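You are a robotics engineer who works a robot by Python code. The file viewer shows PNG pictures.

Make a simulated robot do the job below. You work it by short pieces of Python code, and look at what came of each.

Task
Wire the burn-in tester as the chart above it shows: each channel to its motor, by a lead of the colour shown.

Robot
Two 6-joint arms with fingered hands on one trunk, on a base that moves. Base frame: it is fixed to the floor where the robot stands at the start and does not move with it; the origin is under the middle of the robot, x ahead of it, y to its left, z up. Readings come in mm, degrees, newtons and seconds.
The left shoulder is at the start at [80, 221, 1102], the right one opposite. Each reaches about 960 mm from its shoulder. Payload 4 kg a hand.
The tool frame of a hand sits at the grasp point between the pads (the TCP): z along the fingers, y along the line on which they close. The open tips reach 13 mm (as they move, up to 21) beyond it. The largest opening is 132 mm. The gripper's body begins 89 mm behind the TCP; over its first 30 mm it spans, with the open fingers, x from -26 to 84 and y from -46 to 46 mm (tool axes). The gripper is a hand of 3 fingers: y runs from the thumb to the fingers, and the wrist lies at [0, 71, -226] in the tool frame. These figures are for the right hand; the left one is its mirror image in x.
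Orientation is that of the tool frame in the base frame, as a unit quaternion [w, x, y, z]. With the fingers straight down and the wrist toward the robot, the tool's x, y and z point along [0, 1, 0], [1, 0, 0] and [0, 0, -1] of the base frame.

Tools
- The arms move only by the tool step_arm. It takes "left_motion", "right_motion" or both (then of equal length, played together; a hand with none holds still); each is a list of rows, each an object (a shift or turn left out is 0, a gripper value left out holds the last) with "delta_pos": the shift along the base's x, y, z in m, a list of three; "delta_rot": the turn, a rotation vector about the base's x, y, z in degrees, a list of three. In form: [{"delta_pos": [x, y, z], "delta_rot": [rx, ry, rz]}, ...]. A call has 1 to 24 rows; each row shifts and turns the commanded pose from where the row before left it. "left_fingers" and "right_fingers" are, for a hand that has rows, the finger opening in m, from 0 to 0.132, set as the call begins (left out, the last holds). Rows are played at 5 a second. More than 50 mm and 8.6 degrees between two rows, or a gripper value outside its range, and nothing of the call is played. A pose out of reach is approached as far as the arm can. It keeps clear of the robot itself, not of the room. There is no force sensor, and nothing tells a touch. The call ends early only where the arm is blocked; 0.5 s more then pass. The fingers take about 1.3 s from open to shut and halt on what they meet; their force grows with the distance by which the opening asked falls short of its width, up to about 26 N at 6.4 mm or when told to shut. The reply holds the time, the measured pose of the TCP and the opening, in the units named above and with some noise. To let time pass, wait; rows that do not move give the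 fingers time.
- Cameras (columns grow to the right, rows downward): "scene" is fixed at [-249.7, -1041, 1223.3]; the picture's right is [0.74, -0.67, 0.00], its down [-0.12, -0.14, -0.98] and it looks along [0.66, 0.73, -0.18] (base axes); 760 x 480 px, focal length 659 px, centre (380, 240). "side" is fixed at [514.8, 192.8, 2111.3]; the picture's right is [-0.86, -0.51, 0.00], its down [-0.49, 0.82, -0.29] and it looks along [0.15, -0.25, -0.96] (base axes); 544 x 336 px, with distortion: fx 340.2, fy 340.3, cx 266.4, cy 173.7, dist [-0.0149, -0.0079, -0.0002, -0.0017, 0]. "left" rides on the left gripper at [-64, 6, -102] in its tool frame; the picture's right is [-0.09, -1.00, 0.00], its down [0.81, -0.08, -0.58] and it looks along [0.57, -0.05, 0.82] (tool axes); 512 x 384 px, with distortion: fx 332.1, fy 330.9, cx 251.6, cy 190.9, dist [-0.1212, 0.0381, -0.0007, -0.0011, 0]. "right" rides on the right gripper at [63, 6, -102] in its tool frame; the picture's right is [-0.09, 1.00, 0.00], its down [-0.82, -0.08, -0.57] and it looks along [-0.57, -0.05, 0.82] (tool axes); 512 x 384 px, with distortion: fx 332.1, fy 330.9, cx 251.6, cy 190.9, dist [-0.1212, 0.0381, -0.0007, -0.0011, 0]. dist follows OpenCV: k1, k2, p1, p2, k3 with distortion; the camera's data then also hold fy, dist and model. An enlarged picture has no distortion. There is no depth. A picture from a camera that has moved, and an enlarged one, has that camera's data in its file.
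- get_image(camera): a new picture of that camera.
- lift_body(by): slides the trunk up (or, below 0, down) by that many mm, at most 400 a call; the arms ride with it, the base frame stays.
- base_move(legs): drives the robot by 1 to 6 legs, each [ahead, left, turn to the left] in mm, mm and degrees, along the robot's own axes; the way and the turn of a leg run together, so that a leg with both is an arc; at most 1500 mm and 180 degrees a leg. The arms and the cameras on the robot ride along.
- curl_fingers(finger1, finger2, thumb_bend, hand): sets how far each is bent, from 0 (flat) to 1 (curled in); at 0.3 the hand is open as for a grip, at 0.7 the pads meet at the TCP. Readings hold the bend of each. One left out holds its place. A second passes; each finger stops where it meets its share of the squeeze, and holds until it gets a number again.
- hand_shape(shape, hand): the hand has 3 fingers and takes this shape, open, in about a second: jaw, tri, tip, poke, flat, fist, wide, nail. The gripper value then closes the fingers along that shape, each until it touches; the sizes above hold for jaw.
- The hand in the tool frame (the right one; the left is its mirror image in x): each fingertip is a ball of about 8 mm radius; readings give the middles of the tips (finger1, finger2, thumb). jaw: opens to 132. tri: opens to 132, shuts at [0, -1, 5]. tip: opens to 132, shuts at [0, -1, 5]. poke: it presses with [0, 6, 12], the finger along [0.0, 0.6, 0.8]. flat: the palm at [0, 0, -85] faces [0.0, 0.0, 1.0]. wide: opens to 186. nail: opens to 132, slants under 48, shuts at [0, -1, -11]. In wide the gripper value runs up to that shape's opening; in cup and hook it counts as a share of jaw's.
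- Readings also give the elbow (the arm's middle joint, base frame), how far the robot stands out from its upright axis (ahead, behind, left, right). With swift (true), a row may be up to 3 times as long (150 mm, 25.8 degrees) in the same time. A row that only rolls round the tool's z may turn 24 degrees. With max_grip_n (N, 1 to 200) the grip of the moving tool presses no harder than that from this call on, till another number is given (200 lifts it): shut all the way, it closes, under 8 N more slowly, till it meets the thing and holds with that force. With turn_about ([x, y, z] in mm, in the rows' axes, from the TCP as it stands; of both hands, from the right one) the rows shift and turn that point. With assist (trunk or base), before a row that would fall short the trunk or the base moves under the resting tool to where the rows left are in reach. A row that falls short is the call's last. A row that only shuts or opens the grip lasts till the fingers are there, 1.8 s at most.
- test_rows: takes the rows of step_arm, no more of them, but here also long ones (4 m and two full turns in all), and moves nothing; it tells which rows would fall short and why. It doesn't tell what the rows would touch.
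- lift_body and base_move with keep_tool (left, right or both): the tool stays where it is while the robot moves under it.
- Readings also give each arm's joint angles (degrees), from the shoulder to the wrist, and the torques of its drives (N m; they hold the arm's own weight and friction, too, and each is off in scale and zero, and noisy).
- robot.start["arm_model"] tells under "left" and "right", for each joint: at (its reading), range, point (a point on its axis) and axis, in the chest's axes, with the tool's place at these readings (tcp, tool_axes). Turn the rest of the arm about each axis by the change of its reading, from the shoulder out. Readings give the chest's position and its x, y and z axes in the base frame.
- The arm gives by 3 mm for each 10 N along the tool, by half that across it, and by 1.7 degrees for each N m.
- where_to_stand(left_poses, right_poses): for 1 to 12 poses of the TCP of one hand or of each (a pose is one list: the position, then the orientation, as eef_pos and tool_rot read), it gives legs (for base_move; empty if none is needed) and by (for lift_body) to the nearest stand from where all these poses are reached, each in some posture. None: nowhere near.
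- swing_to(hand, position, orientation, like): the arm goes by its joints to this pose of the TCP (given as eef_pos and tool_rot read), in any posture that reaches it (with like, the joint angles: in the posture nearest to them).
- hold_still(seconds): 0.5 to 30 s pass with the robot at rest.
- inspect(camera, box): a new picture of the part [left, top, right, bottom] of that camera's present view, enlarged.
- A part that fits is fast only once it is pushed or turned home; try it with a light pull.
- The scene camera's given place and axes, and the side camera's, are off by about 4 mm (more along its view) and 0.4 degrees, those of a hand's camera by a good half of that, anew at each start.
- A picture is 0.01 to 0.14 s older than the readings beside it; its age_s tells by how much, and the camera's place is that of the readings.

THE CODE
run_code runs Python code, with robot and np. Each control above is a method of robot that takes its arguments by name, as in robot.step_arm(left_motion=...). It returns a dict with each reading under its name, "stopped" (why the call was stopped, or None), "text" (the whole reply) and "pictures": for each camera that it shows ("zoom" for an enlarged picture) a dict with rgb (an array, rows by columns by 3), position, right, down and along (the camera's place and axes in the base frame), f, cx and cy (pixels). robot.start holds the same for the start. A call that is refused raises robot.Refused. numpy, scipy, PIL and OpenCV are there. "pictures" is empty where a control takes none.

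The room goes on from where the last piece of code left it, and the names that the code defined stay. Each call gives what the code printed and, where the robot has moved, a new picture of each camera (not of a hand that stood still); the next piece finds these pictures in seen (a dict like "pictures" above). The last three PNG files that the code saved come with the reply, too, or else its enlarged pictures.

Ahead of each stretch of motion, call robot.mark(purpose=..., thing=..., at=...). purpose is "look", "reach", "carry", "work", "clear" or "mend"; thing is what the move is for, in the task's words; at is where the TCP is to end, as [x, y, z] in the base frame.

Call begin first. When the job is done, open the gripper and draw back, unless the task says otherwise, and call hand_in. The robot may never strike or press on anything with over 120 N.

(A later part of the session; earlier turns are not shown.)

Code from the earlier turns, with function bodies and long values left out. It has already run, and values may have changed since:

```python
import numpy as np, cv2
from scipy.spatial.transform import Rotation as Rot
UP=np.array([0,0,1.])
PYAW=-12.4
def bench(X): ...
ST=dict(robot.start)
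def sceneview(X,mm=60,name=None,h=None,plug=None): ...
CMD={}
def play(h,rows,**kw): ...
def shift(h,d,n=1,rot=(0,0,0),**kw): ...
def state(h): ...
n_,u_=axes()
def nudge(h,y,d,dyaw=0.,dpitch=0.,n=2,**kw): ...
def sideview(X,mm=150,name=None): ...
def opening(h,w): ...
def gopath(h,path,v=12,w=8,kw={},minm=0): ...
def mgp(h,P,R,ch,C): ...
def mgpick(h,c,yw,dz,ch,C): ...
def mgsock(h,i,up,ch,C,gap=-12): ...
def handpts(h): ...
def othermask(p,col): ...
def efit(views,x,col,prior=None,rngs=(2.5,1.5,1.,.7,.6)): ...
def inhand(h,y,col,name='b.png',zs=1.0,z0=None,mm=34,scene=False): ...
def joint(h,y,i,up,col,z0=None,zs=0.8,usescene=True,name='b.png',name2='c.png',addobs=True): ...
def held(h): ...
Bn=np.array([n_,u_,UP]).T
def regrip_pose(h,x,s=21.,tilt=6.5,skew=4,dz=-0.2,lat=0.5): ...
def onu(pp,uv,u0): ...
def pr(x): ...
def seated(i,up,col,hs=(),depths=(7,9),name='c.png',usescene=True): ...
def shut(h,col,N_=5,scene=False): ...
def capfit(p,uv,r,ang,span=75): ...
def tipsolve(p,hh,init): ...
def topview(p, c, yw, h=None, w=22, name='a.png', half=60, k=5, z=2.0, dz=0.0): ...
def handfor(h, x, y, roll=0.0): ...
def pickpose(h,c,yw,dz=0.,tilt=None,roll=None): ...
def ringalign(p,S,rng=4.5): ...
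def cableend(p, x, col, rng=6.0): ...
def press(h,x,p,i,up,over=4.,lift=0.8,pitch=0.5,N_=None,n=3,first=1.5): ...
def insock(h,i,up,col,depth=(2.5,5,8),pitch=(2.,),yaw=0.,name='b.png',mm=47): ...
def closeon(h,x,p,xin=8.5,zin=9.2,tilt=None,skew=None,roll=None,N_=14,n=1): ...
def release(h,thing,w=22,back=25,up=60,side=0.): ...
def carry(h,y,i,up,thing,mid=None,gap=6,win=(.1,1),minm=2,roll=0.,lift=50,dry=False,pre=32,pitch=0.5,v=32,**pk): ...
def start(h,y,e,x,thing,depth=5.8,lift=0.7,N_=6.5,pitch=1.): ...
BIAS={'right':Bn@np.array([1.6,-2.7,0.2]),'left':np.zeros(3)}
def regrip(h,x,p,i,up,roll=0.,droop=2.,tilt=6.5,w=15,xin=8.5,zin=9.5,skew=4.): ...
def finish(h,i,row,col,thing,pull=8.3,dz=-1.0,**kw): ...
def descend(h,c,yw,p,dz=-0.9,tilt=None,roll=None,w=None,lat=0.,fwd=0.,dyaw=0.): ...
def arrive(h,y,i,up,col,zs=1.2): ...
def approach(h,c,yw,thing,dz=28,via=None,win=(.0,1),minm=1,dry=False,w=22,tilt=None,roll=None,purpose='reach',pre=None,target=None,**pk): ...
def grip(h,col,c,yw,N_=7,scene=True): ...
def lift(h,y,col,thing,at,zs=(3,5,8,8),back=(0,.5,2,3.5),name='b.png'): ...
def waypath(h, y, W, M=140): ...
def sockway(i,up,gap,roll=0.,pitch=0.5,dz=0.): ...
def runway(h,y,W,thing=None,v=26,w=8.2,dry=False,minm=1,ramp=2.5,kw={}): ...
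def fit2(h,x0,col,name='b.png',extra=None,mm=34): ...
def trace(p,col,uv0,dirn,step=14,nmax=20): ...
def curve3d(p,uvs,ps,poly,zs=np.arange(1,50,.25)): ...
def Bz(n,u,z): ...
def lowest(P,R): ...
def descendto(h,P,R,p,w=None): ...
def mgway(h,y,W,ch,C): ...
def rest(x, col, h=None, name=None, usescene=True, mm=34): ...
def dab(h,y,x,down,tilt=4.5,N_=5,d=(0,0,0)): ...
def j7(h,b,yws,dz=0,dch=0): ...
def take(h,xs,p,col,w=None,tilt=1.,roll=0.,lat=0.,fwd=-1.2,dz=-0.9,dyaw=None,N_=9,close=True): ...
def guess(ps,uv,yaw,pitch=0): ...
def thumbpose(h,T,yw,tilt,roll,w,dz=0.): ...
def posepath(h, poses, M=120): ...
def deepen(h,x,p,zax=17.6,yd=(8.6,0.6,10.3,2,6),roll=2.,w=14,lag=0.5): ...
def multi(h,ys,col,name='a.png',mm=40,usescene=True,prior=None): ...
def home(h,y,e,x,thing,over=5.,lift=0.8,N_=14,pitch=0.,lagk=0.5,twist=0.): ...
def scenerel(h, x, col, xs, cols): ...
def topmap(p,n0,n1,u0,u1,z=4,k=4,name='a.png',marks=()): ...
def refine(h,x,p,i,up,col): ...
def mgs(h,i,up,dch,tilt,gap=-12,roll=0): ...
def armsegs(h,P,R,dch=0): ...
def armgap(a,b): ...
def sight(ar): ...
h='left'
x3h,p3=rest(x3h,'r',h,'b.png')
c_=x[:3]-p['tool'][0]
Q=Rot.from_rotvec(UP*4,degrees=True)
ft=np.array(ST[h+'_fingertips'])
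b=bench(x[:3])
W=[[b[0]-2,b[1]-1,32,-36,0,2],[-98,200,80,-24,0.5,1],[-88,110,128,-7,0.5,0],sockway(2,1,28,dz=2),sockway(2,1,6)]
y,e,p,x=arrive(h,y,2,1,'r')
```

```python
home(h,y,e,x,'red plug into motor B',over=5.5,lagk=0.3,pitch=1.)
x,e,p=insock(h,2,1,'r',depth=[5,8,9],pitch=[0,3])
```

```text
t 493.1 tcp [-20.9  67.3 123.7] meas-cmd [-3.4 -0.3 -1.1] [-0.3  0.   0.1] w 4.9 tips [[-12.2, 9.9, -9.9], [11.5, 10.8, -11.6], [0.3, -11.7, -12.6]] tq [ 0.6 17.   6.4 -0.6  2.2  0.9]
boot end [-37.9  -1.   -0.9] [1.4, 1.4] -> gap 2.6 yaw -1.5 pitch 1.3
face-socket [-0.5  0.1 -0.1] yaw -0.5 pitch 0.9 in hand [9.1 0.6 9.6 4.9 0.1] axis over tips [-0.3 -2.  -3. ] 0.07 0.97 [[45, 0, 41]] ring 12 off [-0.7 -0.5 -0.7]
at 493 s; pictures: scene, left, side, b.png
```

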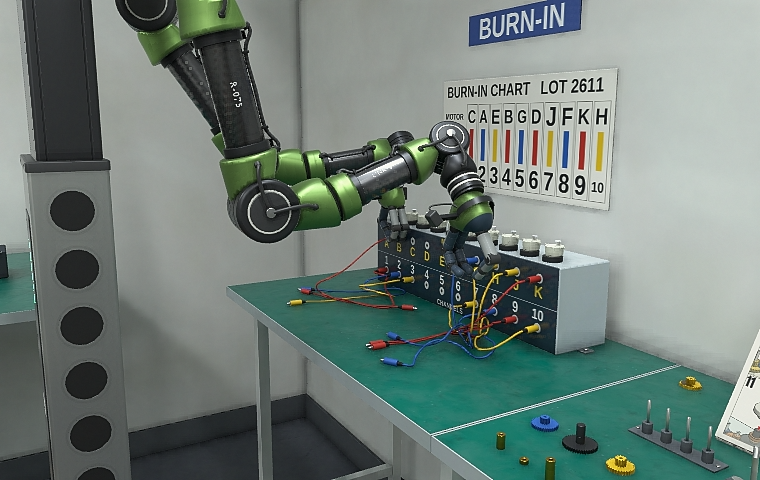

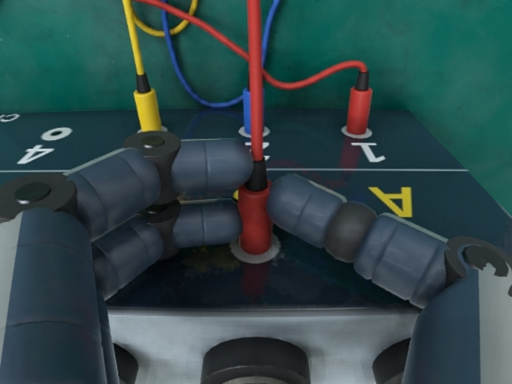

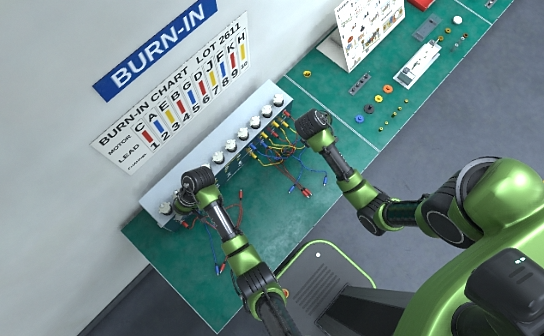

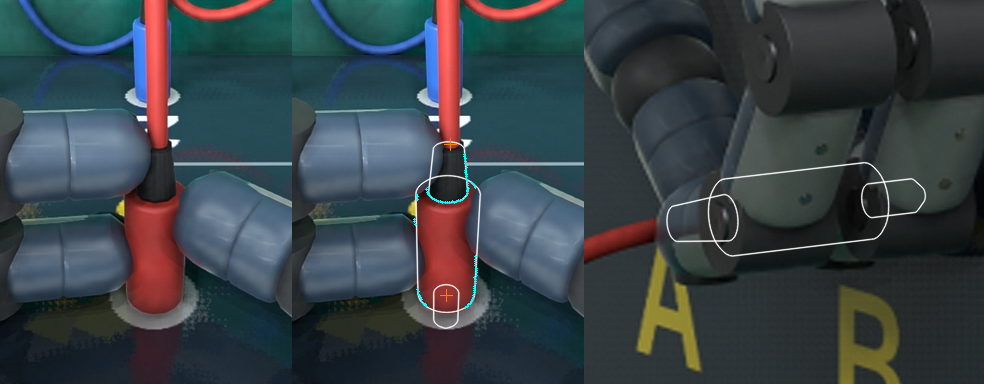

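```python
shift(h,2.5*n_+0.4*UP,1);state(h)
x,e,p=insock(h,2,1,'r',depth=[8,9],pitch=[0,2])
```

```text
t 493.6 tcp [-20.3  65.3 124.8] meas-cmd [-5.2 -2.2 -0.4] [-0.3  0.   0.1] w 4.9 tips [[-12.2, 9.9, -9.9], [11.5, 10.8, -11.6], [0.3, -11.7, -12.6]] tq [ 1.1 19.   6.5 -0.7  2.9  1.2]
boot end [-37.6  -0.8  -0.1] [1.3, 1.3] -> gap 2.3 yaw -1.3 pitch 0.1
face-socket [-0.3  0.1 -0. ] yaw -0.4 pitch -0.8 in hand [ 8.2  0.5 10.   5.  -1.7] axis over tips [ 0.7 -1.7 -2.4] 0.06 0.94 [[43, 0, 40]] ring 12 off [-0.2  0.1 -0.3]
at 494 s; pictures: scene, side, b.png
```

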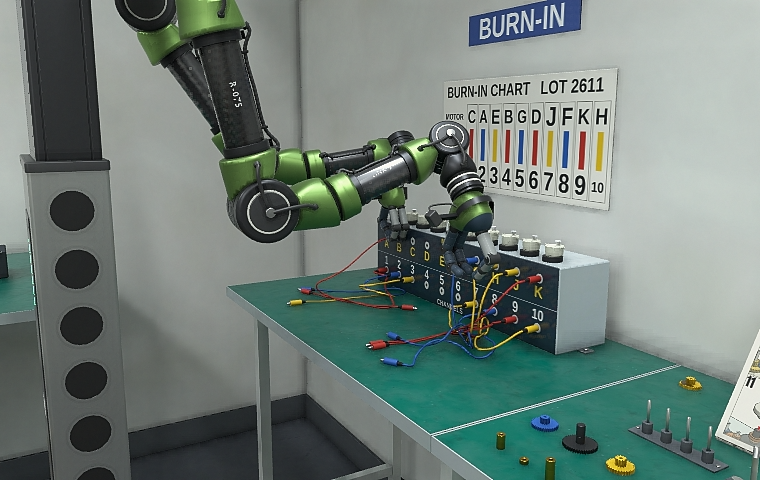

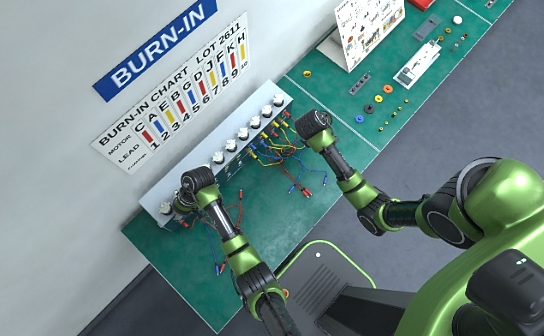

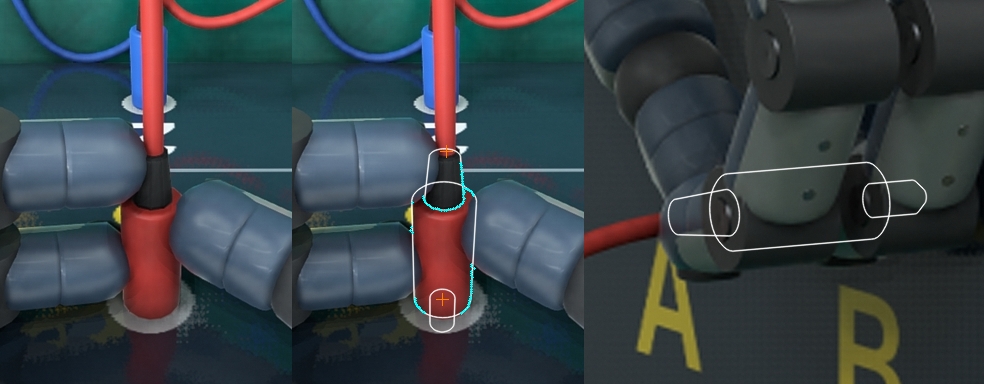

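```python
x,e,p=finish(h,2,1,'r','red plug in motor B',pull=7.6,dz=-0.9,back=42,up=35,side=0,w=20)
seated(2,1,'r',[h],name='c.png');
```

```text
t 494.3 tcp [-20.6  65.9 124.9] meas-cmd [ 2.  -1.6  0.6] [-0.4 -0.1  0.2] w 4.9 tips [[-12.2, 9.9, -9.9], [11.5, 10.8, -11.6], [0.3, -11.7, -12.6]] tq [-0.6 13.8  5.  -0.2  0.5  0.1]
boot end [-38.3  -0.7  -0.3] [1.4, 1.4] -> gap 3.0 yaw -1.1 pitch 0.4
face-socket [-0.3 -0.1 -0. ] yaw 0.1 pitch 0.7 in hand [10.3  0.9  8.5  5.3 -0.6] axis over tips [-1.2 -3.1 -4. ] 0.05 0.97 [[48, 0, 43]] ring 12 off [0.7 0.4 0.7]
t 495.9 tcp [-62.8  66.9 159.5] meas-cmd [ 0.9 -0.5  0.2] [-0.4 -0.1  0.1] w 20.2 tips [[-11.8, 18.1, -10.9], [11.6, 18.1, -11.3], [-0.4, -19.2, -12.1]] tq [-0.9 12.1  4.9 -0.3  0.1 -0.1]
2 1 r face-socket [ 0.4 -0.2  0.2] yaw 0.5 pitch 0.0 0.07 0.99 [[65, 0, 47], [125, 0, 47]]
at 496 s; pictures: scene, left, side, c.png
```

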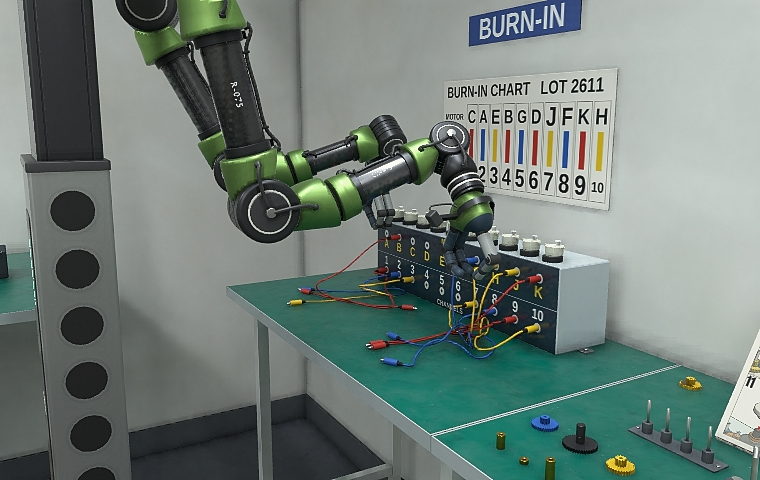

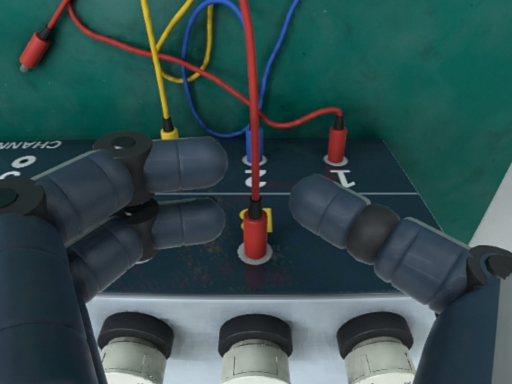

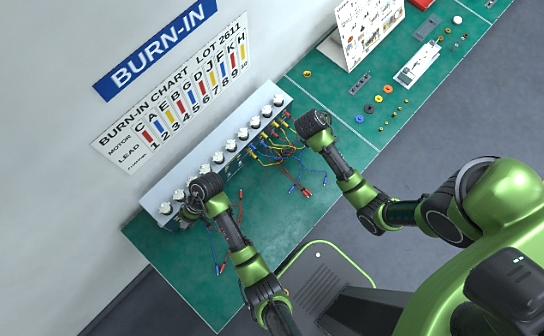

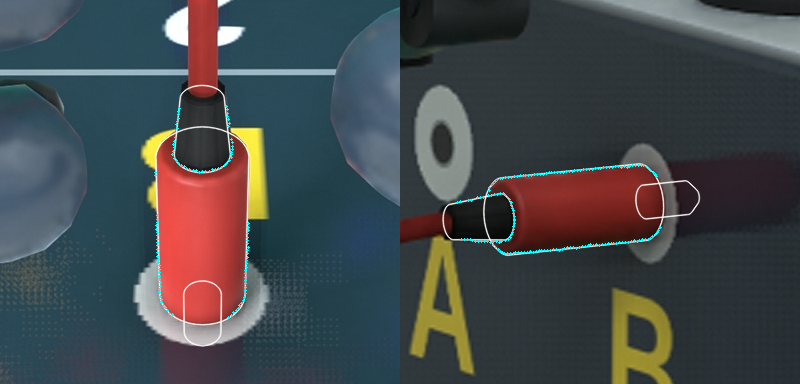

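```python
x3,p=rest(x3h,'r',h,'a.png')
ps=sideview(Bz(-180,150,5),330,None);topmap(ps,-380,10,-100,330,z=4,k=2,name='b.png')
sceneview(Bz(-170,130,40),200,'c.png');
```

```text
[-84.9 230.5   7.2] yaw -42.6 pitch 5.5 0.09 0.87 [[0, 21, 17]] [3.72, 8.36, 5.55, 10.9, 27.25]
[-80.1 237.8   7. ] yaw -64.4 pitch 5.0 0.1 0.93 [[138, 27, 18]] [0.36, 0.36, 0.14, 0.91, 0.33]
at 496 s; pictures: a.png, b.png, c.png
```

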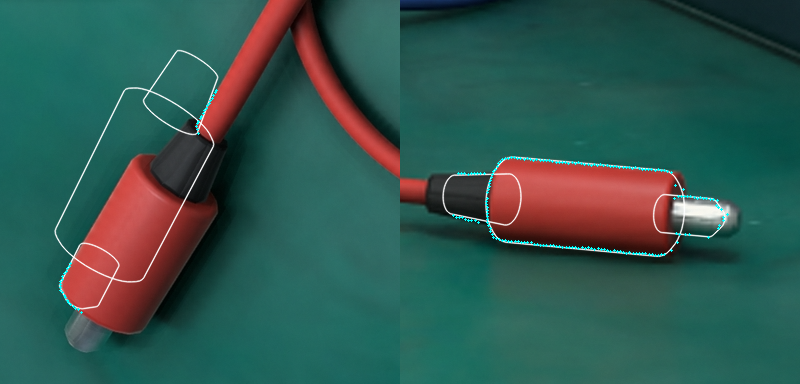

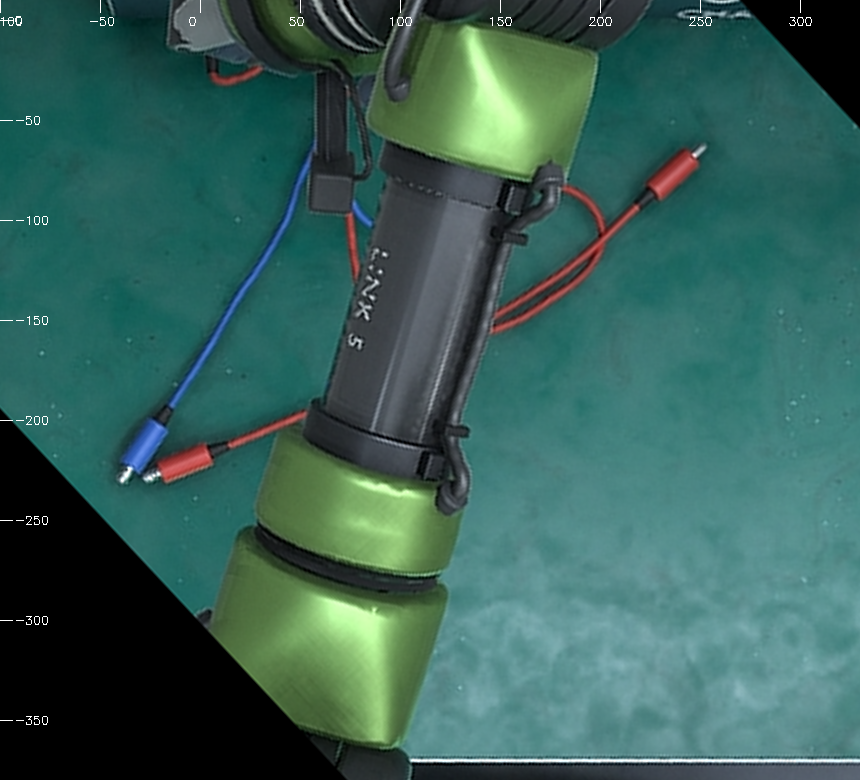

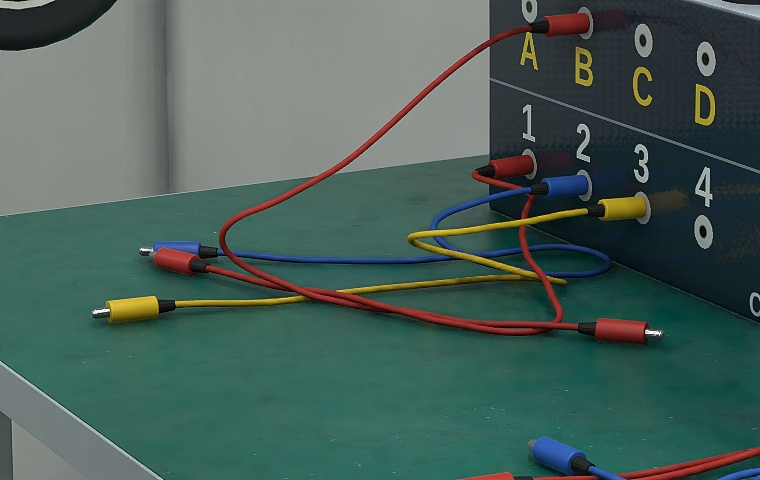

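```python
x3,p=rest(np.r_[Bz(-76,237,6),PYAW-49,0],'r',h,'a.png')
approach(h,x3[:3],x3[3],'red lead for channel 4',dz=28,via=[Bz(-90,160,175),Bz(-84,228,120),Bz(-80,232,70)],tilt=1,roll=1,w=20,dry=True)
```

```text
[-76.3 233.9   6.1] yaw -46.8 pitch 0.5 0.08 0.98 [[153, 25, 48]] [0.04, 0.12, 0.14, 0.19, 0.41]
[-78.7 236.4   6.4] yaw -54.2 pitch 2.1 0.09 0.94 [[151, 50, 24]] [0.35, 0.37, 0.14, 0.9, 0.32]
margins [ 73.5  83.   56.3 122.3   7.6  75.2] |J6|min 77.0 elbow z 1110.0 hand low 62 panel 29 q end [-33.2  21.1  64.  -38.6 -76.9 -96.8]
[[-63.0, 67.0, 162.0], [-73.0, 111.0, 161.0], [-79.0, 149.0, 151.0], [-82.0, 179.0, 135.0], [-82.0, 202.0, 114.0], [-82.0, 218.0, 92.0], [-81.0, 226.0, 70.0], [-81.0, 229.0, 48.0], [-82.0, 229.0, 28.0]] 8
at 496 s; pictures: a.png
```

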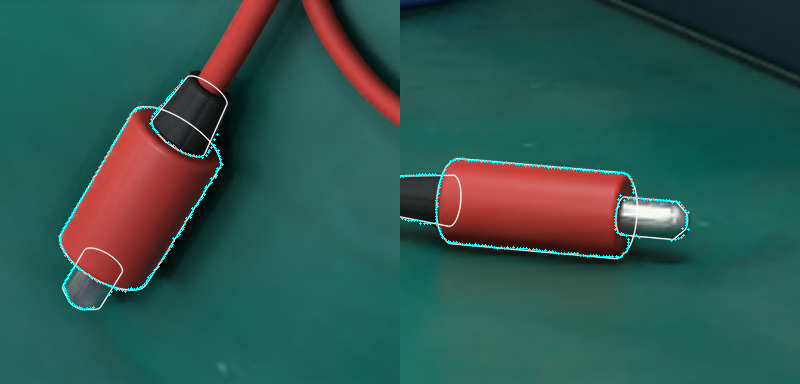

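```python
approach(h,x3[:3],x3[3],'red lead for channel 4',dz=28,via=[Bz(-90,160,175),Bz(-84,228,120),Bz(-80,232,70)],tilt=1,roll=1,w=20)
xs,p=rest(x3,'r',h,'a.png')
topview(p['full'],xs[:3],xs[3],h,w=20,name='b.png');
```

```text
margins [ 73.5  83.   56.3 122.3   7.6  75.2] |J6|min 77.0 elbow z 1110.0 hand low 62 panel 29 q end [-33.2  21.1  64.  -38.6 -76.9 -96.8]
t 498.0 tcp [-83.4 227.1  25.6] meas-cmd [-1.8 -1.7 -0.2] [ 0.1 -0.3  0.1] w 20.2 tips [[-11.8, 18.1, -10.9], [11.6, 18.1, -11.3], [-0.4, -19.2, -12.1]] tq [-0.5 11.8  4.9 -0.2  0.3  0. ]
[-74.8 230.9   6.2] yaw -47.1 pitch 0.8 0.07 1.0 [[143, 25, 55]] [0.07, 0.09, 0.13, 0.17, 0.41]
[-78.7 236.4   6.5] yaw -54.4 pitch 2.2 0.09 0.95 [[151, 46, 24]] [0.35, 0.37, 0.14, 0.93, 0.33]
at 498 s; pictures: scene, left, side, a.png, b.png
```

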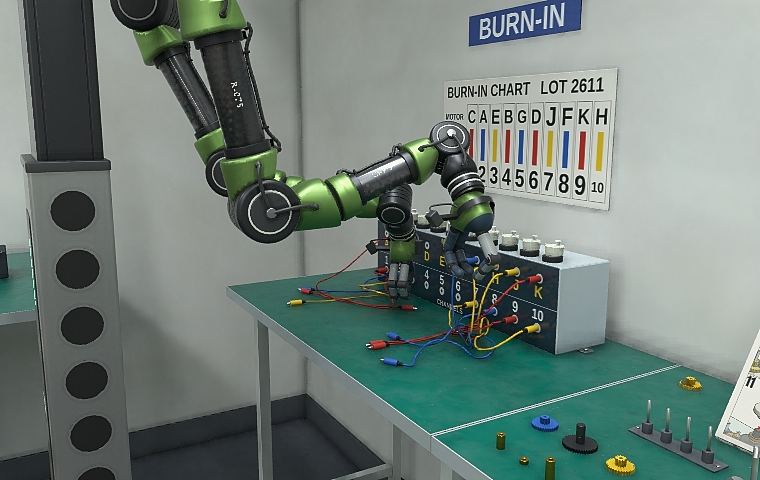

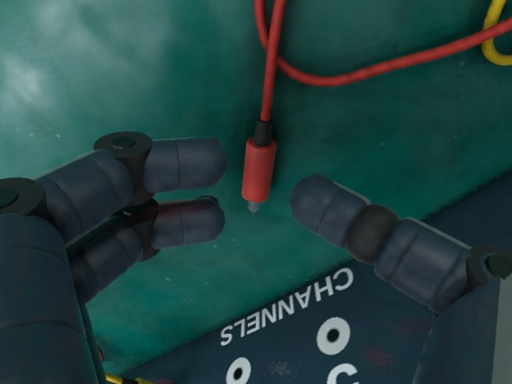

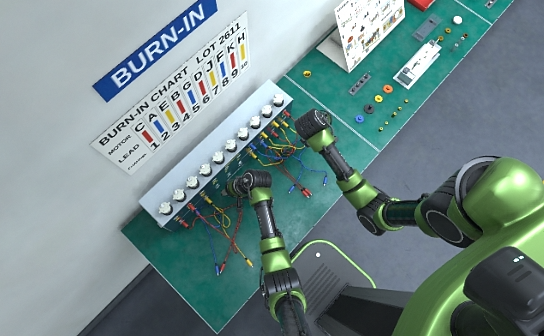

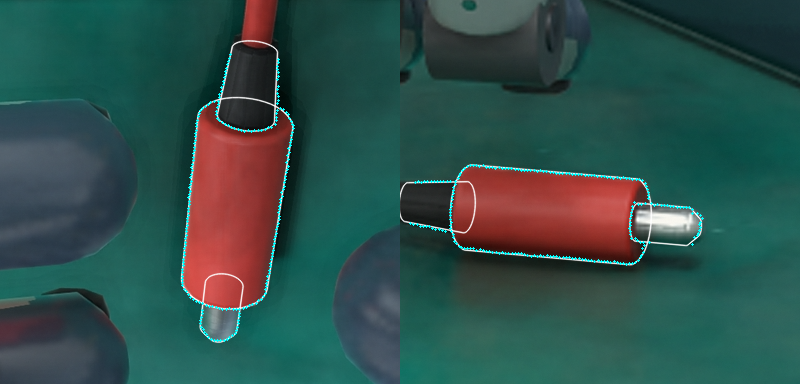

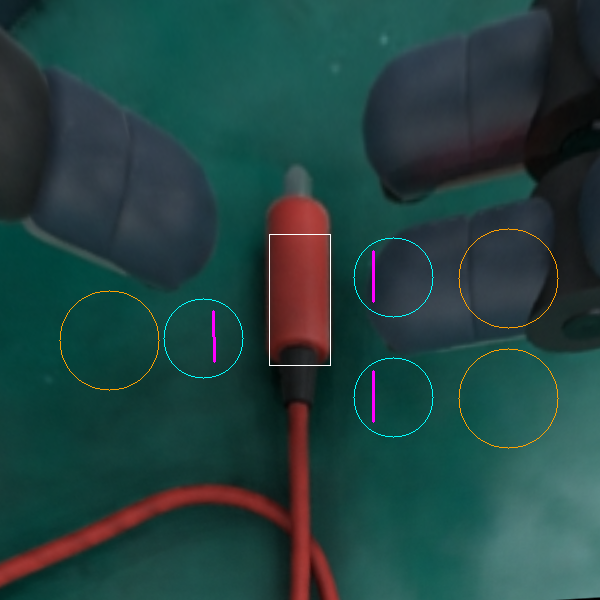

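```python
y,x,p=take(h,xs,p,'r',w=20,tilt=1.5,roll=1,dz=-1.1,fwd=-1,N_=7,lat=0.5)
```

```text
margins [ 74.1  86.6  56.8 124.9  38.6  74.4] |J6|min 71.0 elbow z 1118.0 hand low 33 panel 27 q end [-32.5  21.3  58.8 -39.1 -70.8 -95.7]
t 499.4 tcp [-78.3 226.7  -1.2] meas-cmd [1.8 2.2 2.1] [-0.2 -0.2  0. ] w 20.6 tips [[-11.8, 18.1, -10.9], [11.6, 18.1, -11.3], [-0.4, -19.2, -12.1]] tq [-2.9 10.2  3.6  0.2  0.3  0.1]
[-77.4 232.8   6. ] yaw -47.0 pitch -0.1 0.08 1.0 [[136, 20, 55]] [0.08, 0.13, 0.17, 0.19, 0.48]
before [ 6.6 -1.5  7.9  2.1 -1.6]
t 500.6 tcp [-78.2 227.7  -3.1] meas-cmd [1.9 3.2 0.2] [-0.2 -0.2 -0.1] w 7.3 tips [[-12.1, 10.8, -11.2], [12.4, 11.8, -10.6], [0.6, -10.3, -13.1]] tq [-1.5 10.1  4.2  0.   0.2  0. ]
in hand [ 6.5  0.3  8.8  3.  -1.2] {'med': 0.08, 'inl': 0.96, 'n': [[63, 19, 36]], 'sd': [0.3, 0.43, 0.58, 0.27, 0.69]} world [-75.6 231.7   5.9] pitch 0.4
at 501 s; pictures: scene, left, side, c.png, a.png
```

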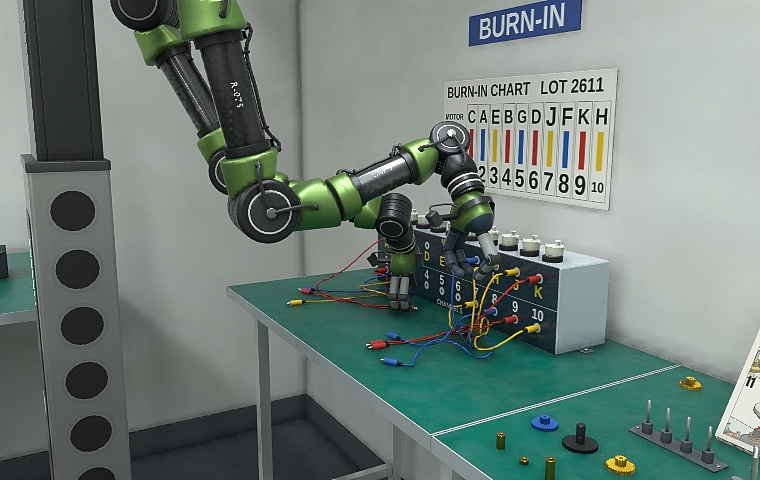

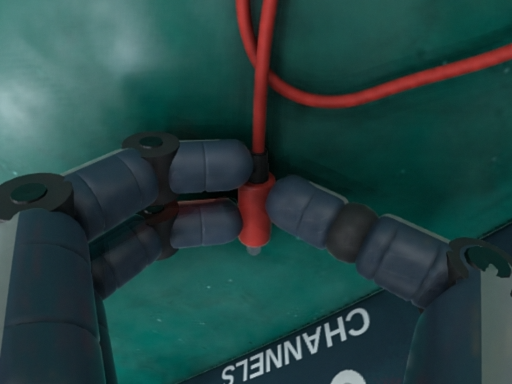

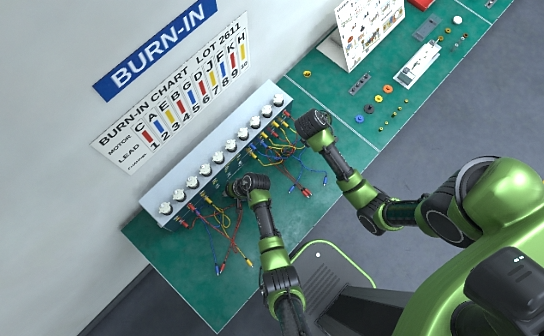

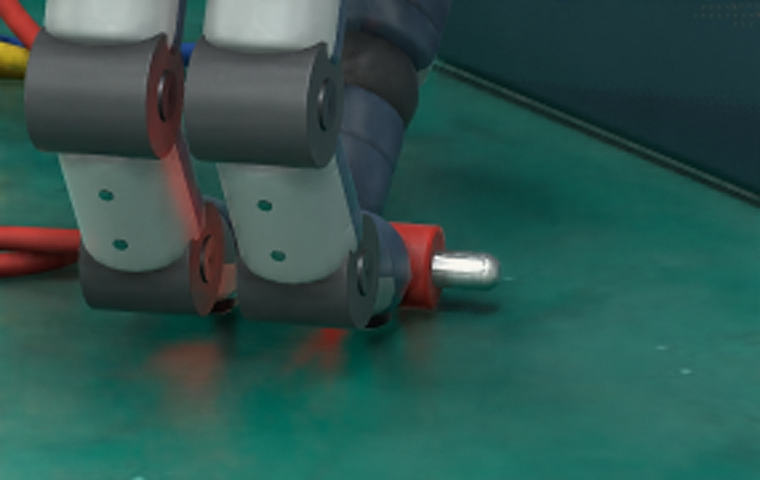

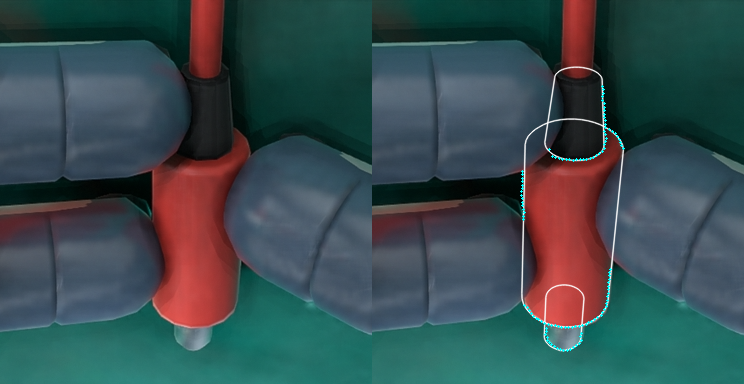

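```python
b=bench(x[:3])
W=[[b[0]-0.5,b[1]-1,14,-45,0.5,1],[-70,210,33,-22,1,0.5],sockway(4,0,24,pitch=1.5,dz=1.5),sockway(4,0,7.5,pitch=1.5)]
runway(h,y,W,dry=True,v=14)
runway(h,y,W,'red lead to channel 4',v=14,w=6)
y,e,p,x=arrive(h,y,4,0,'r')
```

```text
margins [ 73.3  87.   36.8 122.2  19.4  78.2] |J6|min 71.0 elbow z 1120.0 hand low 33 panel 12 q end [-27.6  36.7  38.8 -36.9 -92.1 -60.2]
11 rows; J6 [-71.0, -73.0, -76.0, -81.0, -86.0, -89.0, -93.0, -95.0, -96.0, -94.0, -92.0] J4 [58.0, 60.0, 61.0, 60.0, 59.0, 57.0, 55.0, 51.0, 48.0, 44.0, 39.0] J7 [-96.0, -94.0, -91.0, -86.0, -81.0, -76.0, -70.0, -65.0, -62.0, -61.0, -60.0]
margins [ 73.3  87.   36.8 122.2  19.4  78.2] |J6|min 71.0 elbow z 1120.0 hand low 33 panel 12 q end [-27.6  36.7  38.8 -36.9 -92.1 -60.2]
t 503.6 tcp [-33.1 194.2  28.8] meas-cmd [ 0.9  3.6 -1. ] [0.1 0.1 0.3] w 7.6 tips [[-11.8, 9.7, -10.6], [12.4, 11.8, -10.6], [0.6, -10.3, -13.1]] tq [-0.6 15.6  4.4 -0.3 -0.  -0. ]
held True
hole r 3.2 40 pose off [ 0.  -0.2  0.1] ring [9.18, 0.04, -0.17] 104 depth by ring 0.3
hand  in hand [ 7.1  0.6  7.8  3.3 -0.7] tip-socket [-7.1  3.6 -0.6] yaw 0.3 pitch 1.8 0.05 0.96 [[62, 16, 35]]
joint in hand [ 7.1  0.6  7.8  3.3 -0.8] tip-socket [-7.1  3.5 -0.6] yaw 0.4 pitch 1.7 0.04 0.98 [[62, 16, 35], [0, 0, 0]]
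bias [-0.4  4.  -0.3]
at 504 s; pictures: scene, left, side, b.png
```

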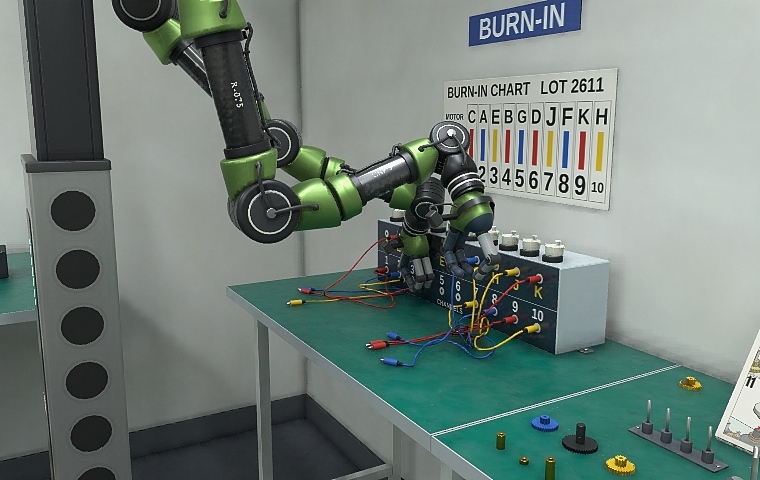

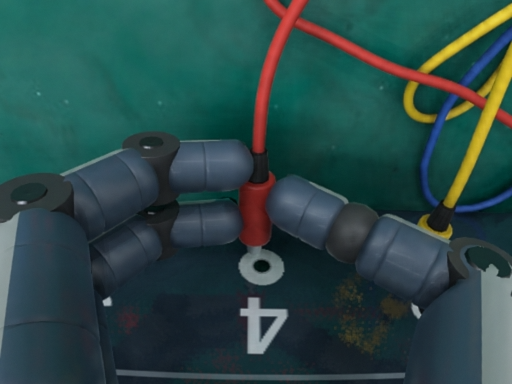

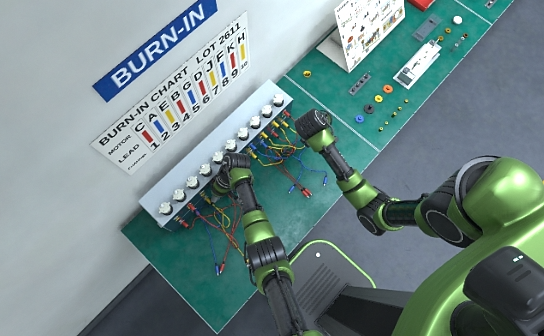

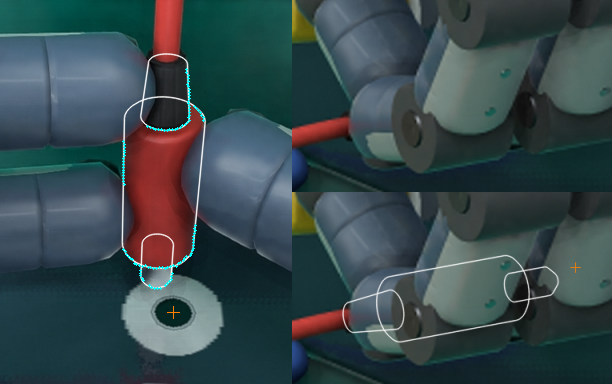

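```python
nudge(h,y,[4.0,-3.0,0.8],n=2);state(h)
y,e,p,x=arrive(h,y,4,0,'r')
```

```text
t 505.1 tcp [-29.6 190.4  32.2] meas-cmd [0.4 2.8 1.6] [0.1 0.1 0.3] w 7.6 tips [[-12.3, 11.2, -11.1], [12.4, 11.8, -10.6], [0.6, -10.3, -13.1]] tq [-0.3 15.   4.9 -0.3 -0.1 -0. ]
hole r 3.31 24 pose off [-0.2 -0.6 -0.2] ring [9.13, 0.06, 0.04] 79 depth by ring 1.0
hand  in hand [ 7.2  0.6  7.7  3.6 -0.7] tip-socket [-2.4 -0.7  0.6] yaw 0.6 pitch 1.8 0.04 1.0 [[64, 20, 37]]
joint in hand [ 7.2  0.6  7.8  3.5 -0.8] tip-socket [-2.5 -0.7  0.6] yaw 0.6 pitch 1.8 0.04 1.0 [[63, 20, 37], [0, 0, 0]]
bias [0.3 2.9 0.1]
at 505 s; pictures: scene, left, side, b.png
```

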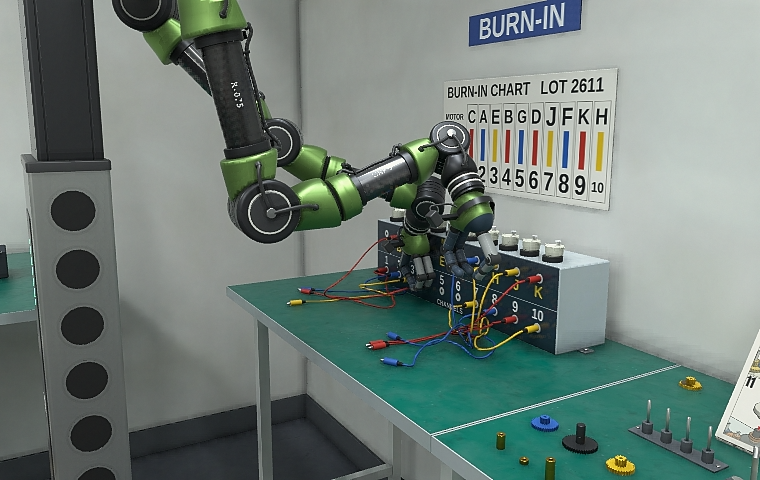

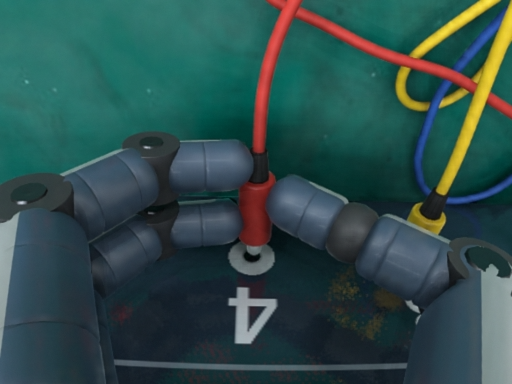

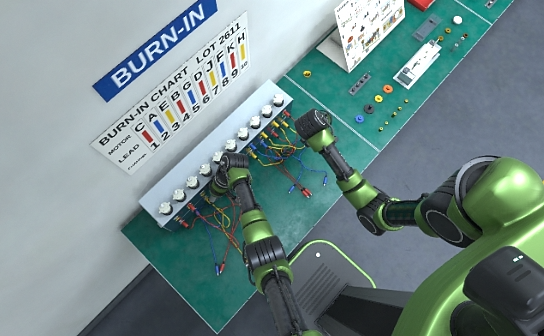

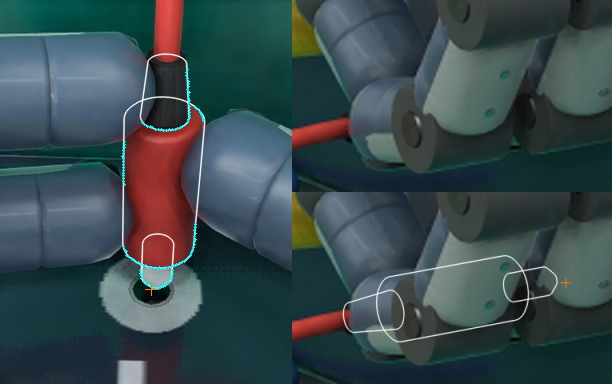

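```python
e2=e.copy();e2[1]-=0.4
start(h,y,e2,x,'red plug into channel 4',depth=7.5,lift=0.5,N_=8,pitch=1.5)
x,e,p=insock(h,4,0,'r',depth=[2.5,5,7],pitch=[2,6])
```

```text
t 506.4 tcp [-21.5 191.7  29.6] meas-cmd [-1.5  3.  -0.9] [0.2 0.3 0.1] w 5.8 tips [[-11.9, 10.4, -11.3], [11.7, 11.6, -10.3], [0.0, -10.3, -14.2]] tq [ 1.9 20.   6.3 -1.1  1.3  0.9]
boot end [-42.2   1.8  -6.9] [0.0, 0.0] -> gap 7.5 yaw 2.4 pitch 9.2
face-socket [-6.7  0.1 -1. ] yaw 2.2 pitch 9.4 in hand [5.3 0.9 5.8 5.2 7.1] axis over tips [-7.6 -3.7 -9.1] 0.08 0.9 [[51, 0, 36]] ring 18 off [ 0.5 -0.   0.5]
at 506 s; pictures: scene, left, side, b.png
```

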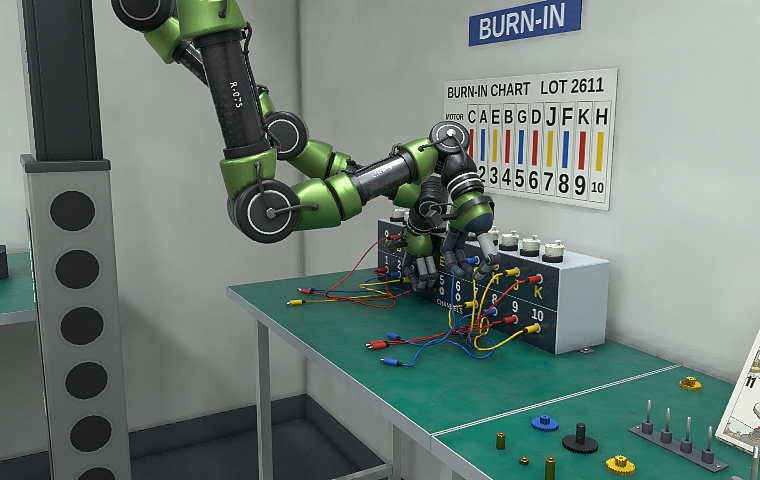

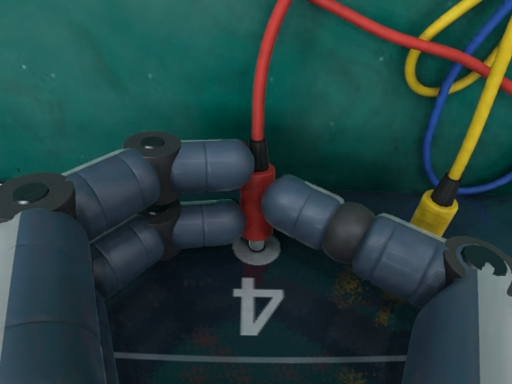

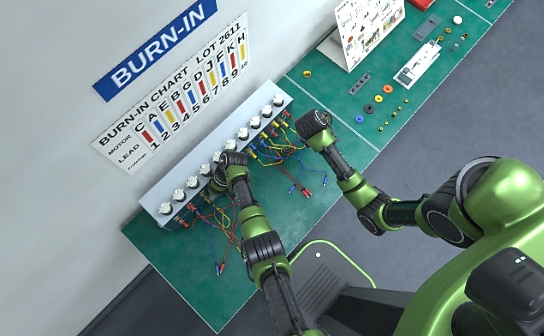

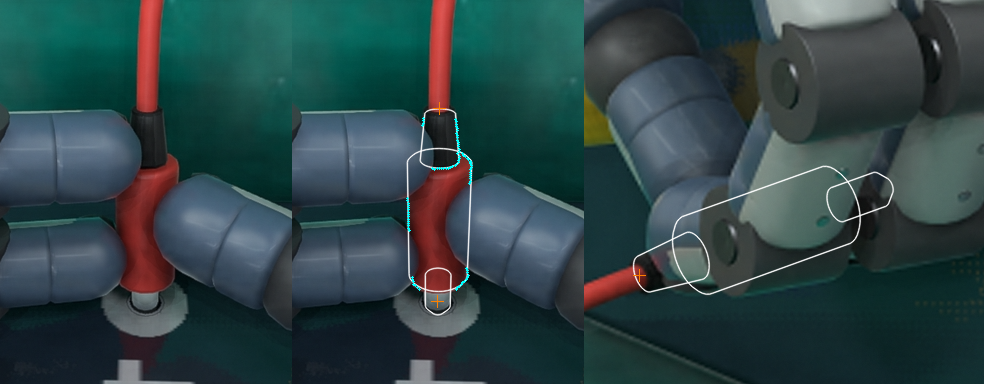

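```python
play(h,[{'delta_pos':list(v/1000)} for v in (1.6*UP-0.3*u_,1.4*UP+0.6*n_-0.3*u_,0.8*UP+1.4*n_)]);state(h)
x,e,p=insock(h,4,0,'r',depth=[2.5,5,7],pitch=[2,6])
```

```text
t 507.5 tcp [-21.5 191.4  31.8] meas-cmd [-3.4  3.3 -2.5] [ 0.3  0.3 -0.1] w 5.0 tips [[-11.9, 10.4, -11.3], [11.7, 11.6, -10.3], [0.0, -10.3, -14.2]] tq [ 3.2 20.8  6.4 -1.3  1.3  0.9]
boot end [-40.5   0.7  -3.1] [0.0, 0.0] -> gap 5.4 yaw 1.0 pitch 4.4
face-socket [-4.8  0.2 -0.3] yaw 0.4 pitch 4.5 in hand [5.6 0.6 4.5 3.5 2.2] axis over tips [-7.5 -5.6 -9.9] 0.07 0.96 [[44, 0, 36]] ring 14 off [ 0.2 -0.5  0.2]
at 508 s; pictures: scene, side, b.png
```

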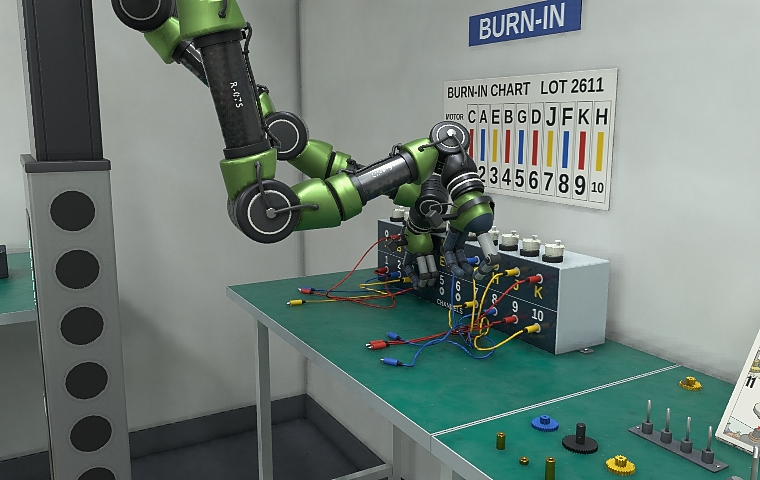

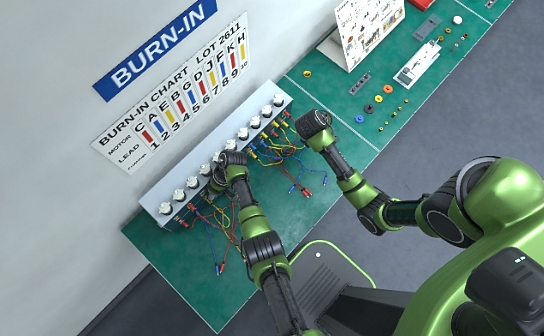

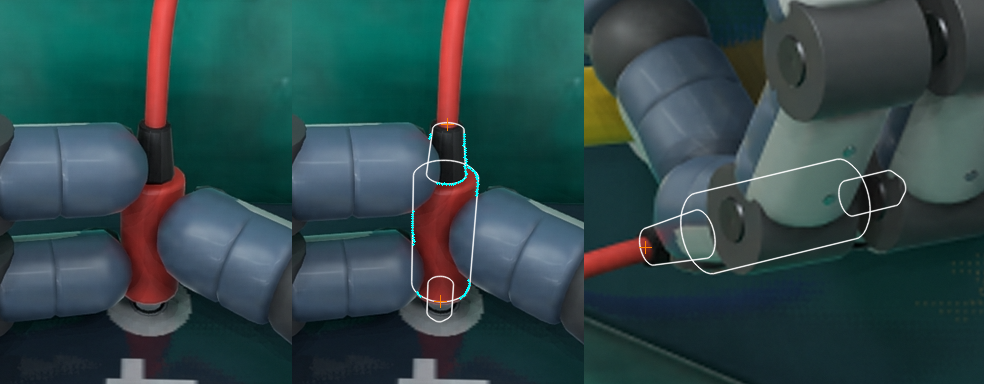

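```python
shift(h,1.6*n_+0.4*UP,1);state(h)
x,e,p=insock(h,4,0,'r',depth=[4,5,7],pitch=[2,5])
```

```text
t 508.2 tcp [-21.3 191.3  31.6] meas-cmd [-4.9  3.2 -3.1] [ 0.3  0.3 -0.1] w 4.0 tips [[-11.9, 10.4, -11.3], [11.7, 11.6, -10.3], [-0.2, -8.9, -13.0]] tq [ 3.5 20.9  6.7 -1.5  1.7  1.1]
boot end [-40.4   0.5  -3.8] [0.1, 0.1] -> gap 5.2 yaw 0.7 pitch 5.3
face-socket [-4.6  0.1 -0.4] yaw -0.1 pitch 5.5 in hand [5.7 0.8 4.3 3.  3.3] axis over tips [-8.  -5.6 -9. ] 0.05 0.94 [[41, 0, 38]] ring 14 off [ 0.2 -0.5  0.2]
at 508 s; pictures: scene, side, b.png
```

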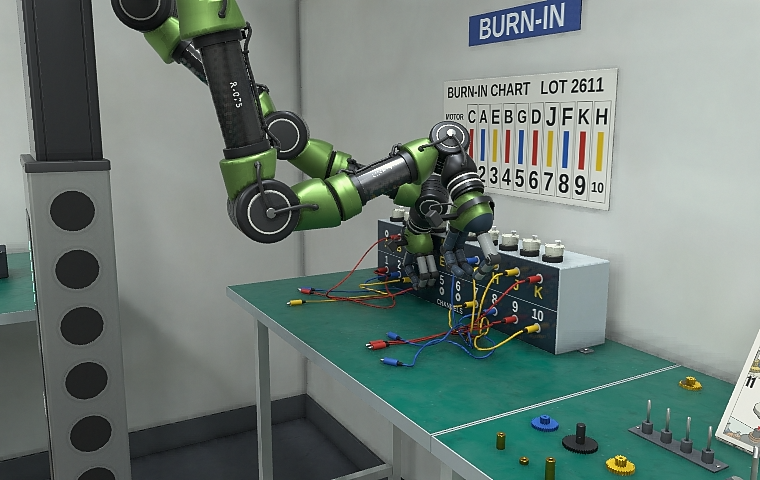

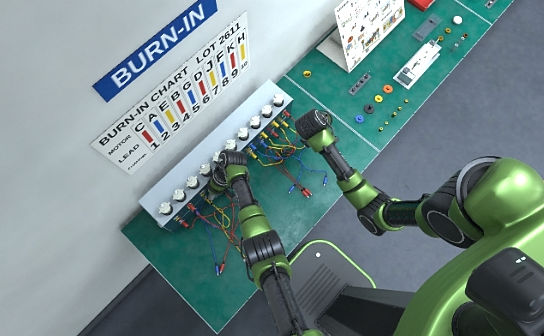

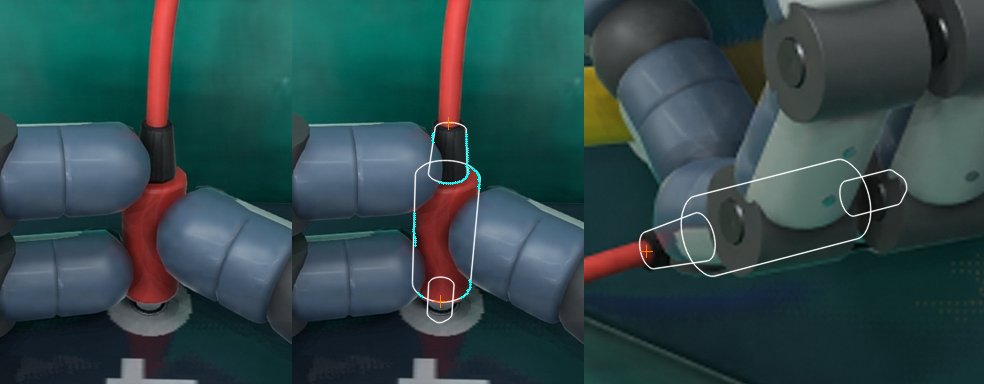

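```python
shift(h,-4.2*n_-2.2*UP,1);state(h)
x,e,p=insock(h,4,0,'r',depth=[4,5,7],pitch=[2,5])
BIAS[h]=p['tool'][0]-CMD[h][0];print(BIAS[h]@Bn)
```

```text
t 508.8 tcp [-21.4 191.5  31.6] meas-cmd [-0.7  3.4 -0.9] [0.1 0.1 0.1] w 4.0 tips [[-11.9, 10.4, -11.3], [11.7, 11.6, -10.3], [-0.2, -8.9, -13.0]] tq [ 0.6 17.   5.1 -0.8  0.7  0.5]
boot end [-40.5   0.6  -3.7] [0.1, 0.1] -> gap 5.4 yaw 0.9 pitch 5.2
face-socket [-4.7  0.2 -0.4] yaw -0.2 pitch 5.6 in hand [6.2 0.9 3.8 2.8 3.1] axis over tips [-8.5 -6.2 -9.5] 0.07 0.94 [[41, 0, 39]] ring 14 off [ 0.4 -1.2  0.4]
[-1.2  3.3  0.7]
at 509 s; pictures: scene, side, b.png
```

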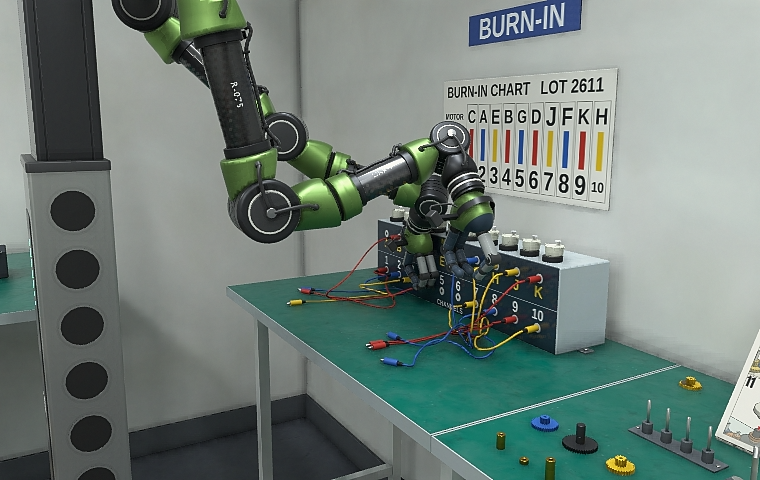

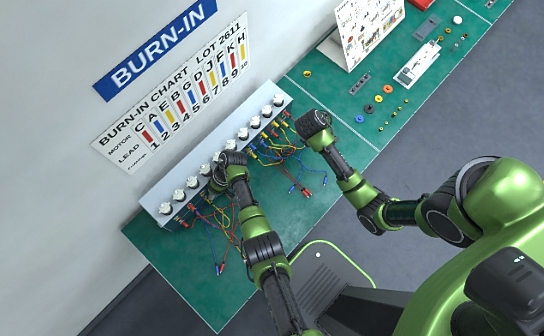

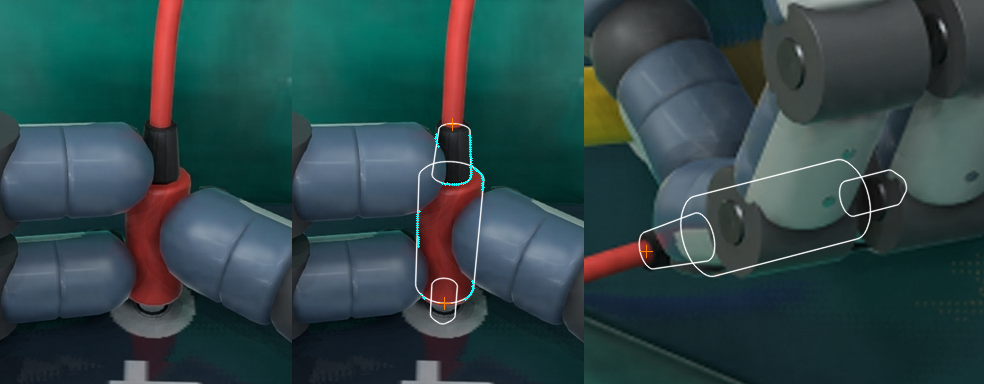

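```python
BIAS[h]=Bn@np.array([-0.6,2.6,0.9])
x2=regrip(h,x,p,4,0,droop=0,tilt=5,w=18,xin=8.8,zin=10)
x,e,p=insock(h,4,0,'r',depth=[3,4.5],pitch=[3,7])
```

```text
margins [ 78.7  84.9  32.8 123.4  25.  112.5] |J6|min 88.0 elbow z 1158.0 hand low 62 panel -1 q end [-28.3  32.   45.4 -40.6 -88.5 -56.8]
t 510.0 tcp [-23.1 189.8  23.4] meas-cmd [-1.   2.  -1.1] [0.2 0.1 0.4] w 19.0 tips [[-12.3, 18.1, -11.2], [11.7, 18.8, -10.9], [0.0, -18.5, -12.3]] tq [-1.7 14.   5.1 -0.3  0.   0.1]
boot end [-40.9  -0.1  -3.4] [0.3, 0.3] -> gap 5.7 yaw -0.1 pitch 4.7
face-socket [-5.4 -0.  -0.2] yaw -0.1 pitch 4.7 in hand [ 9.2 -0.2 11.4  3.8 -5.6] axis over tips [2.3 0.3 0. ] 0.17 0.86 [[115, 0, 54]] ring 17 off [-0.1  0.6 -0.1]
at 510 s; pictures: scene, left, side, b.png
```

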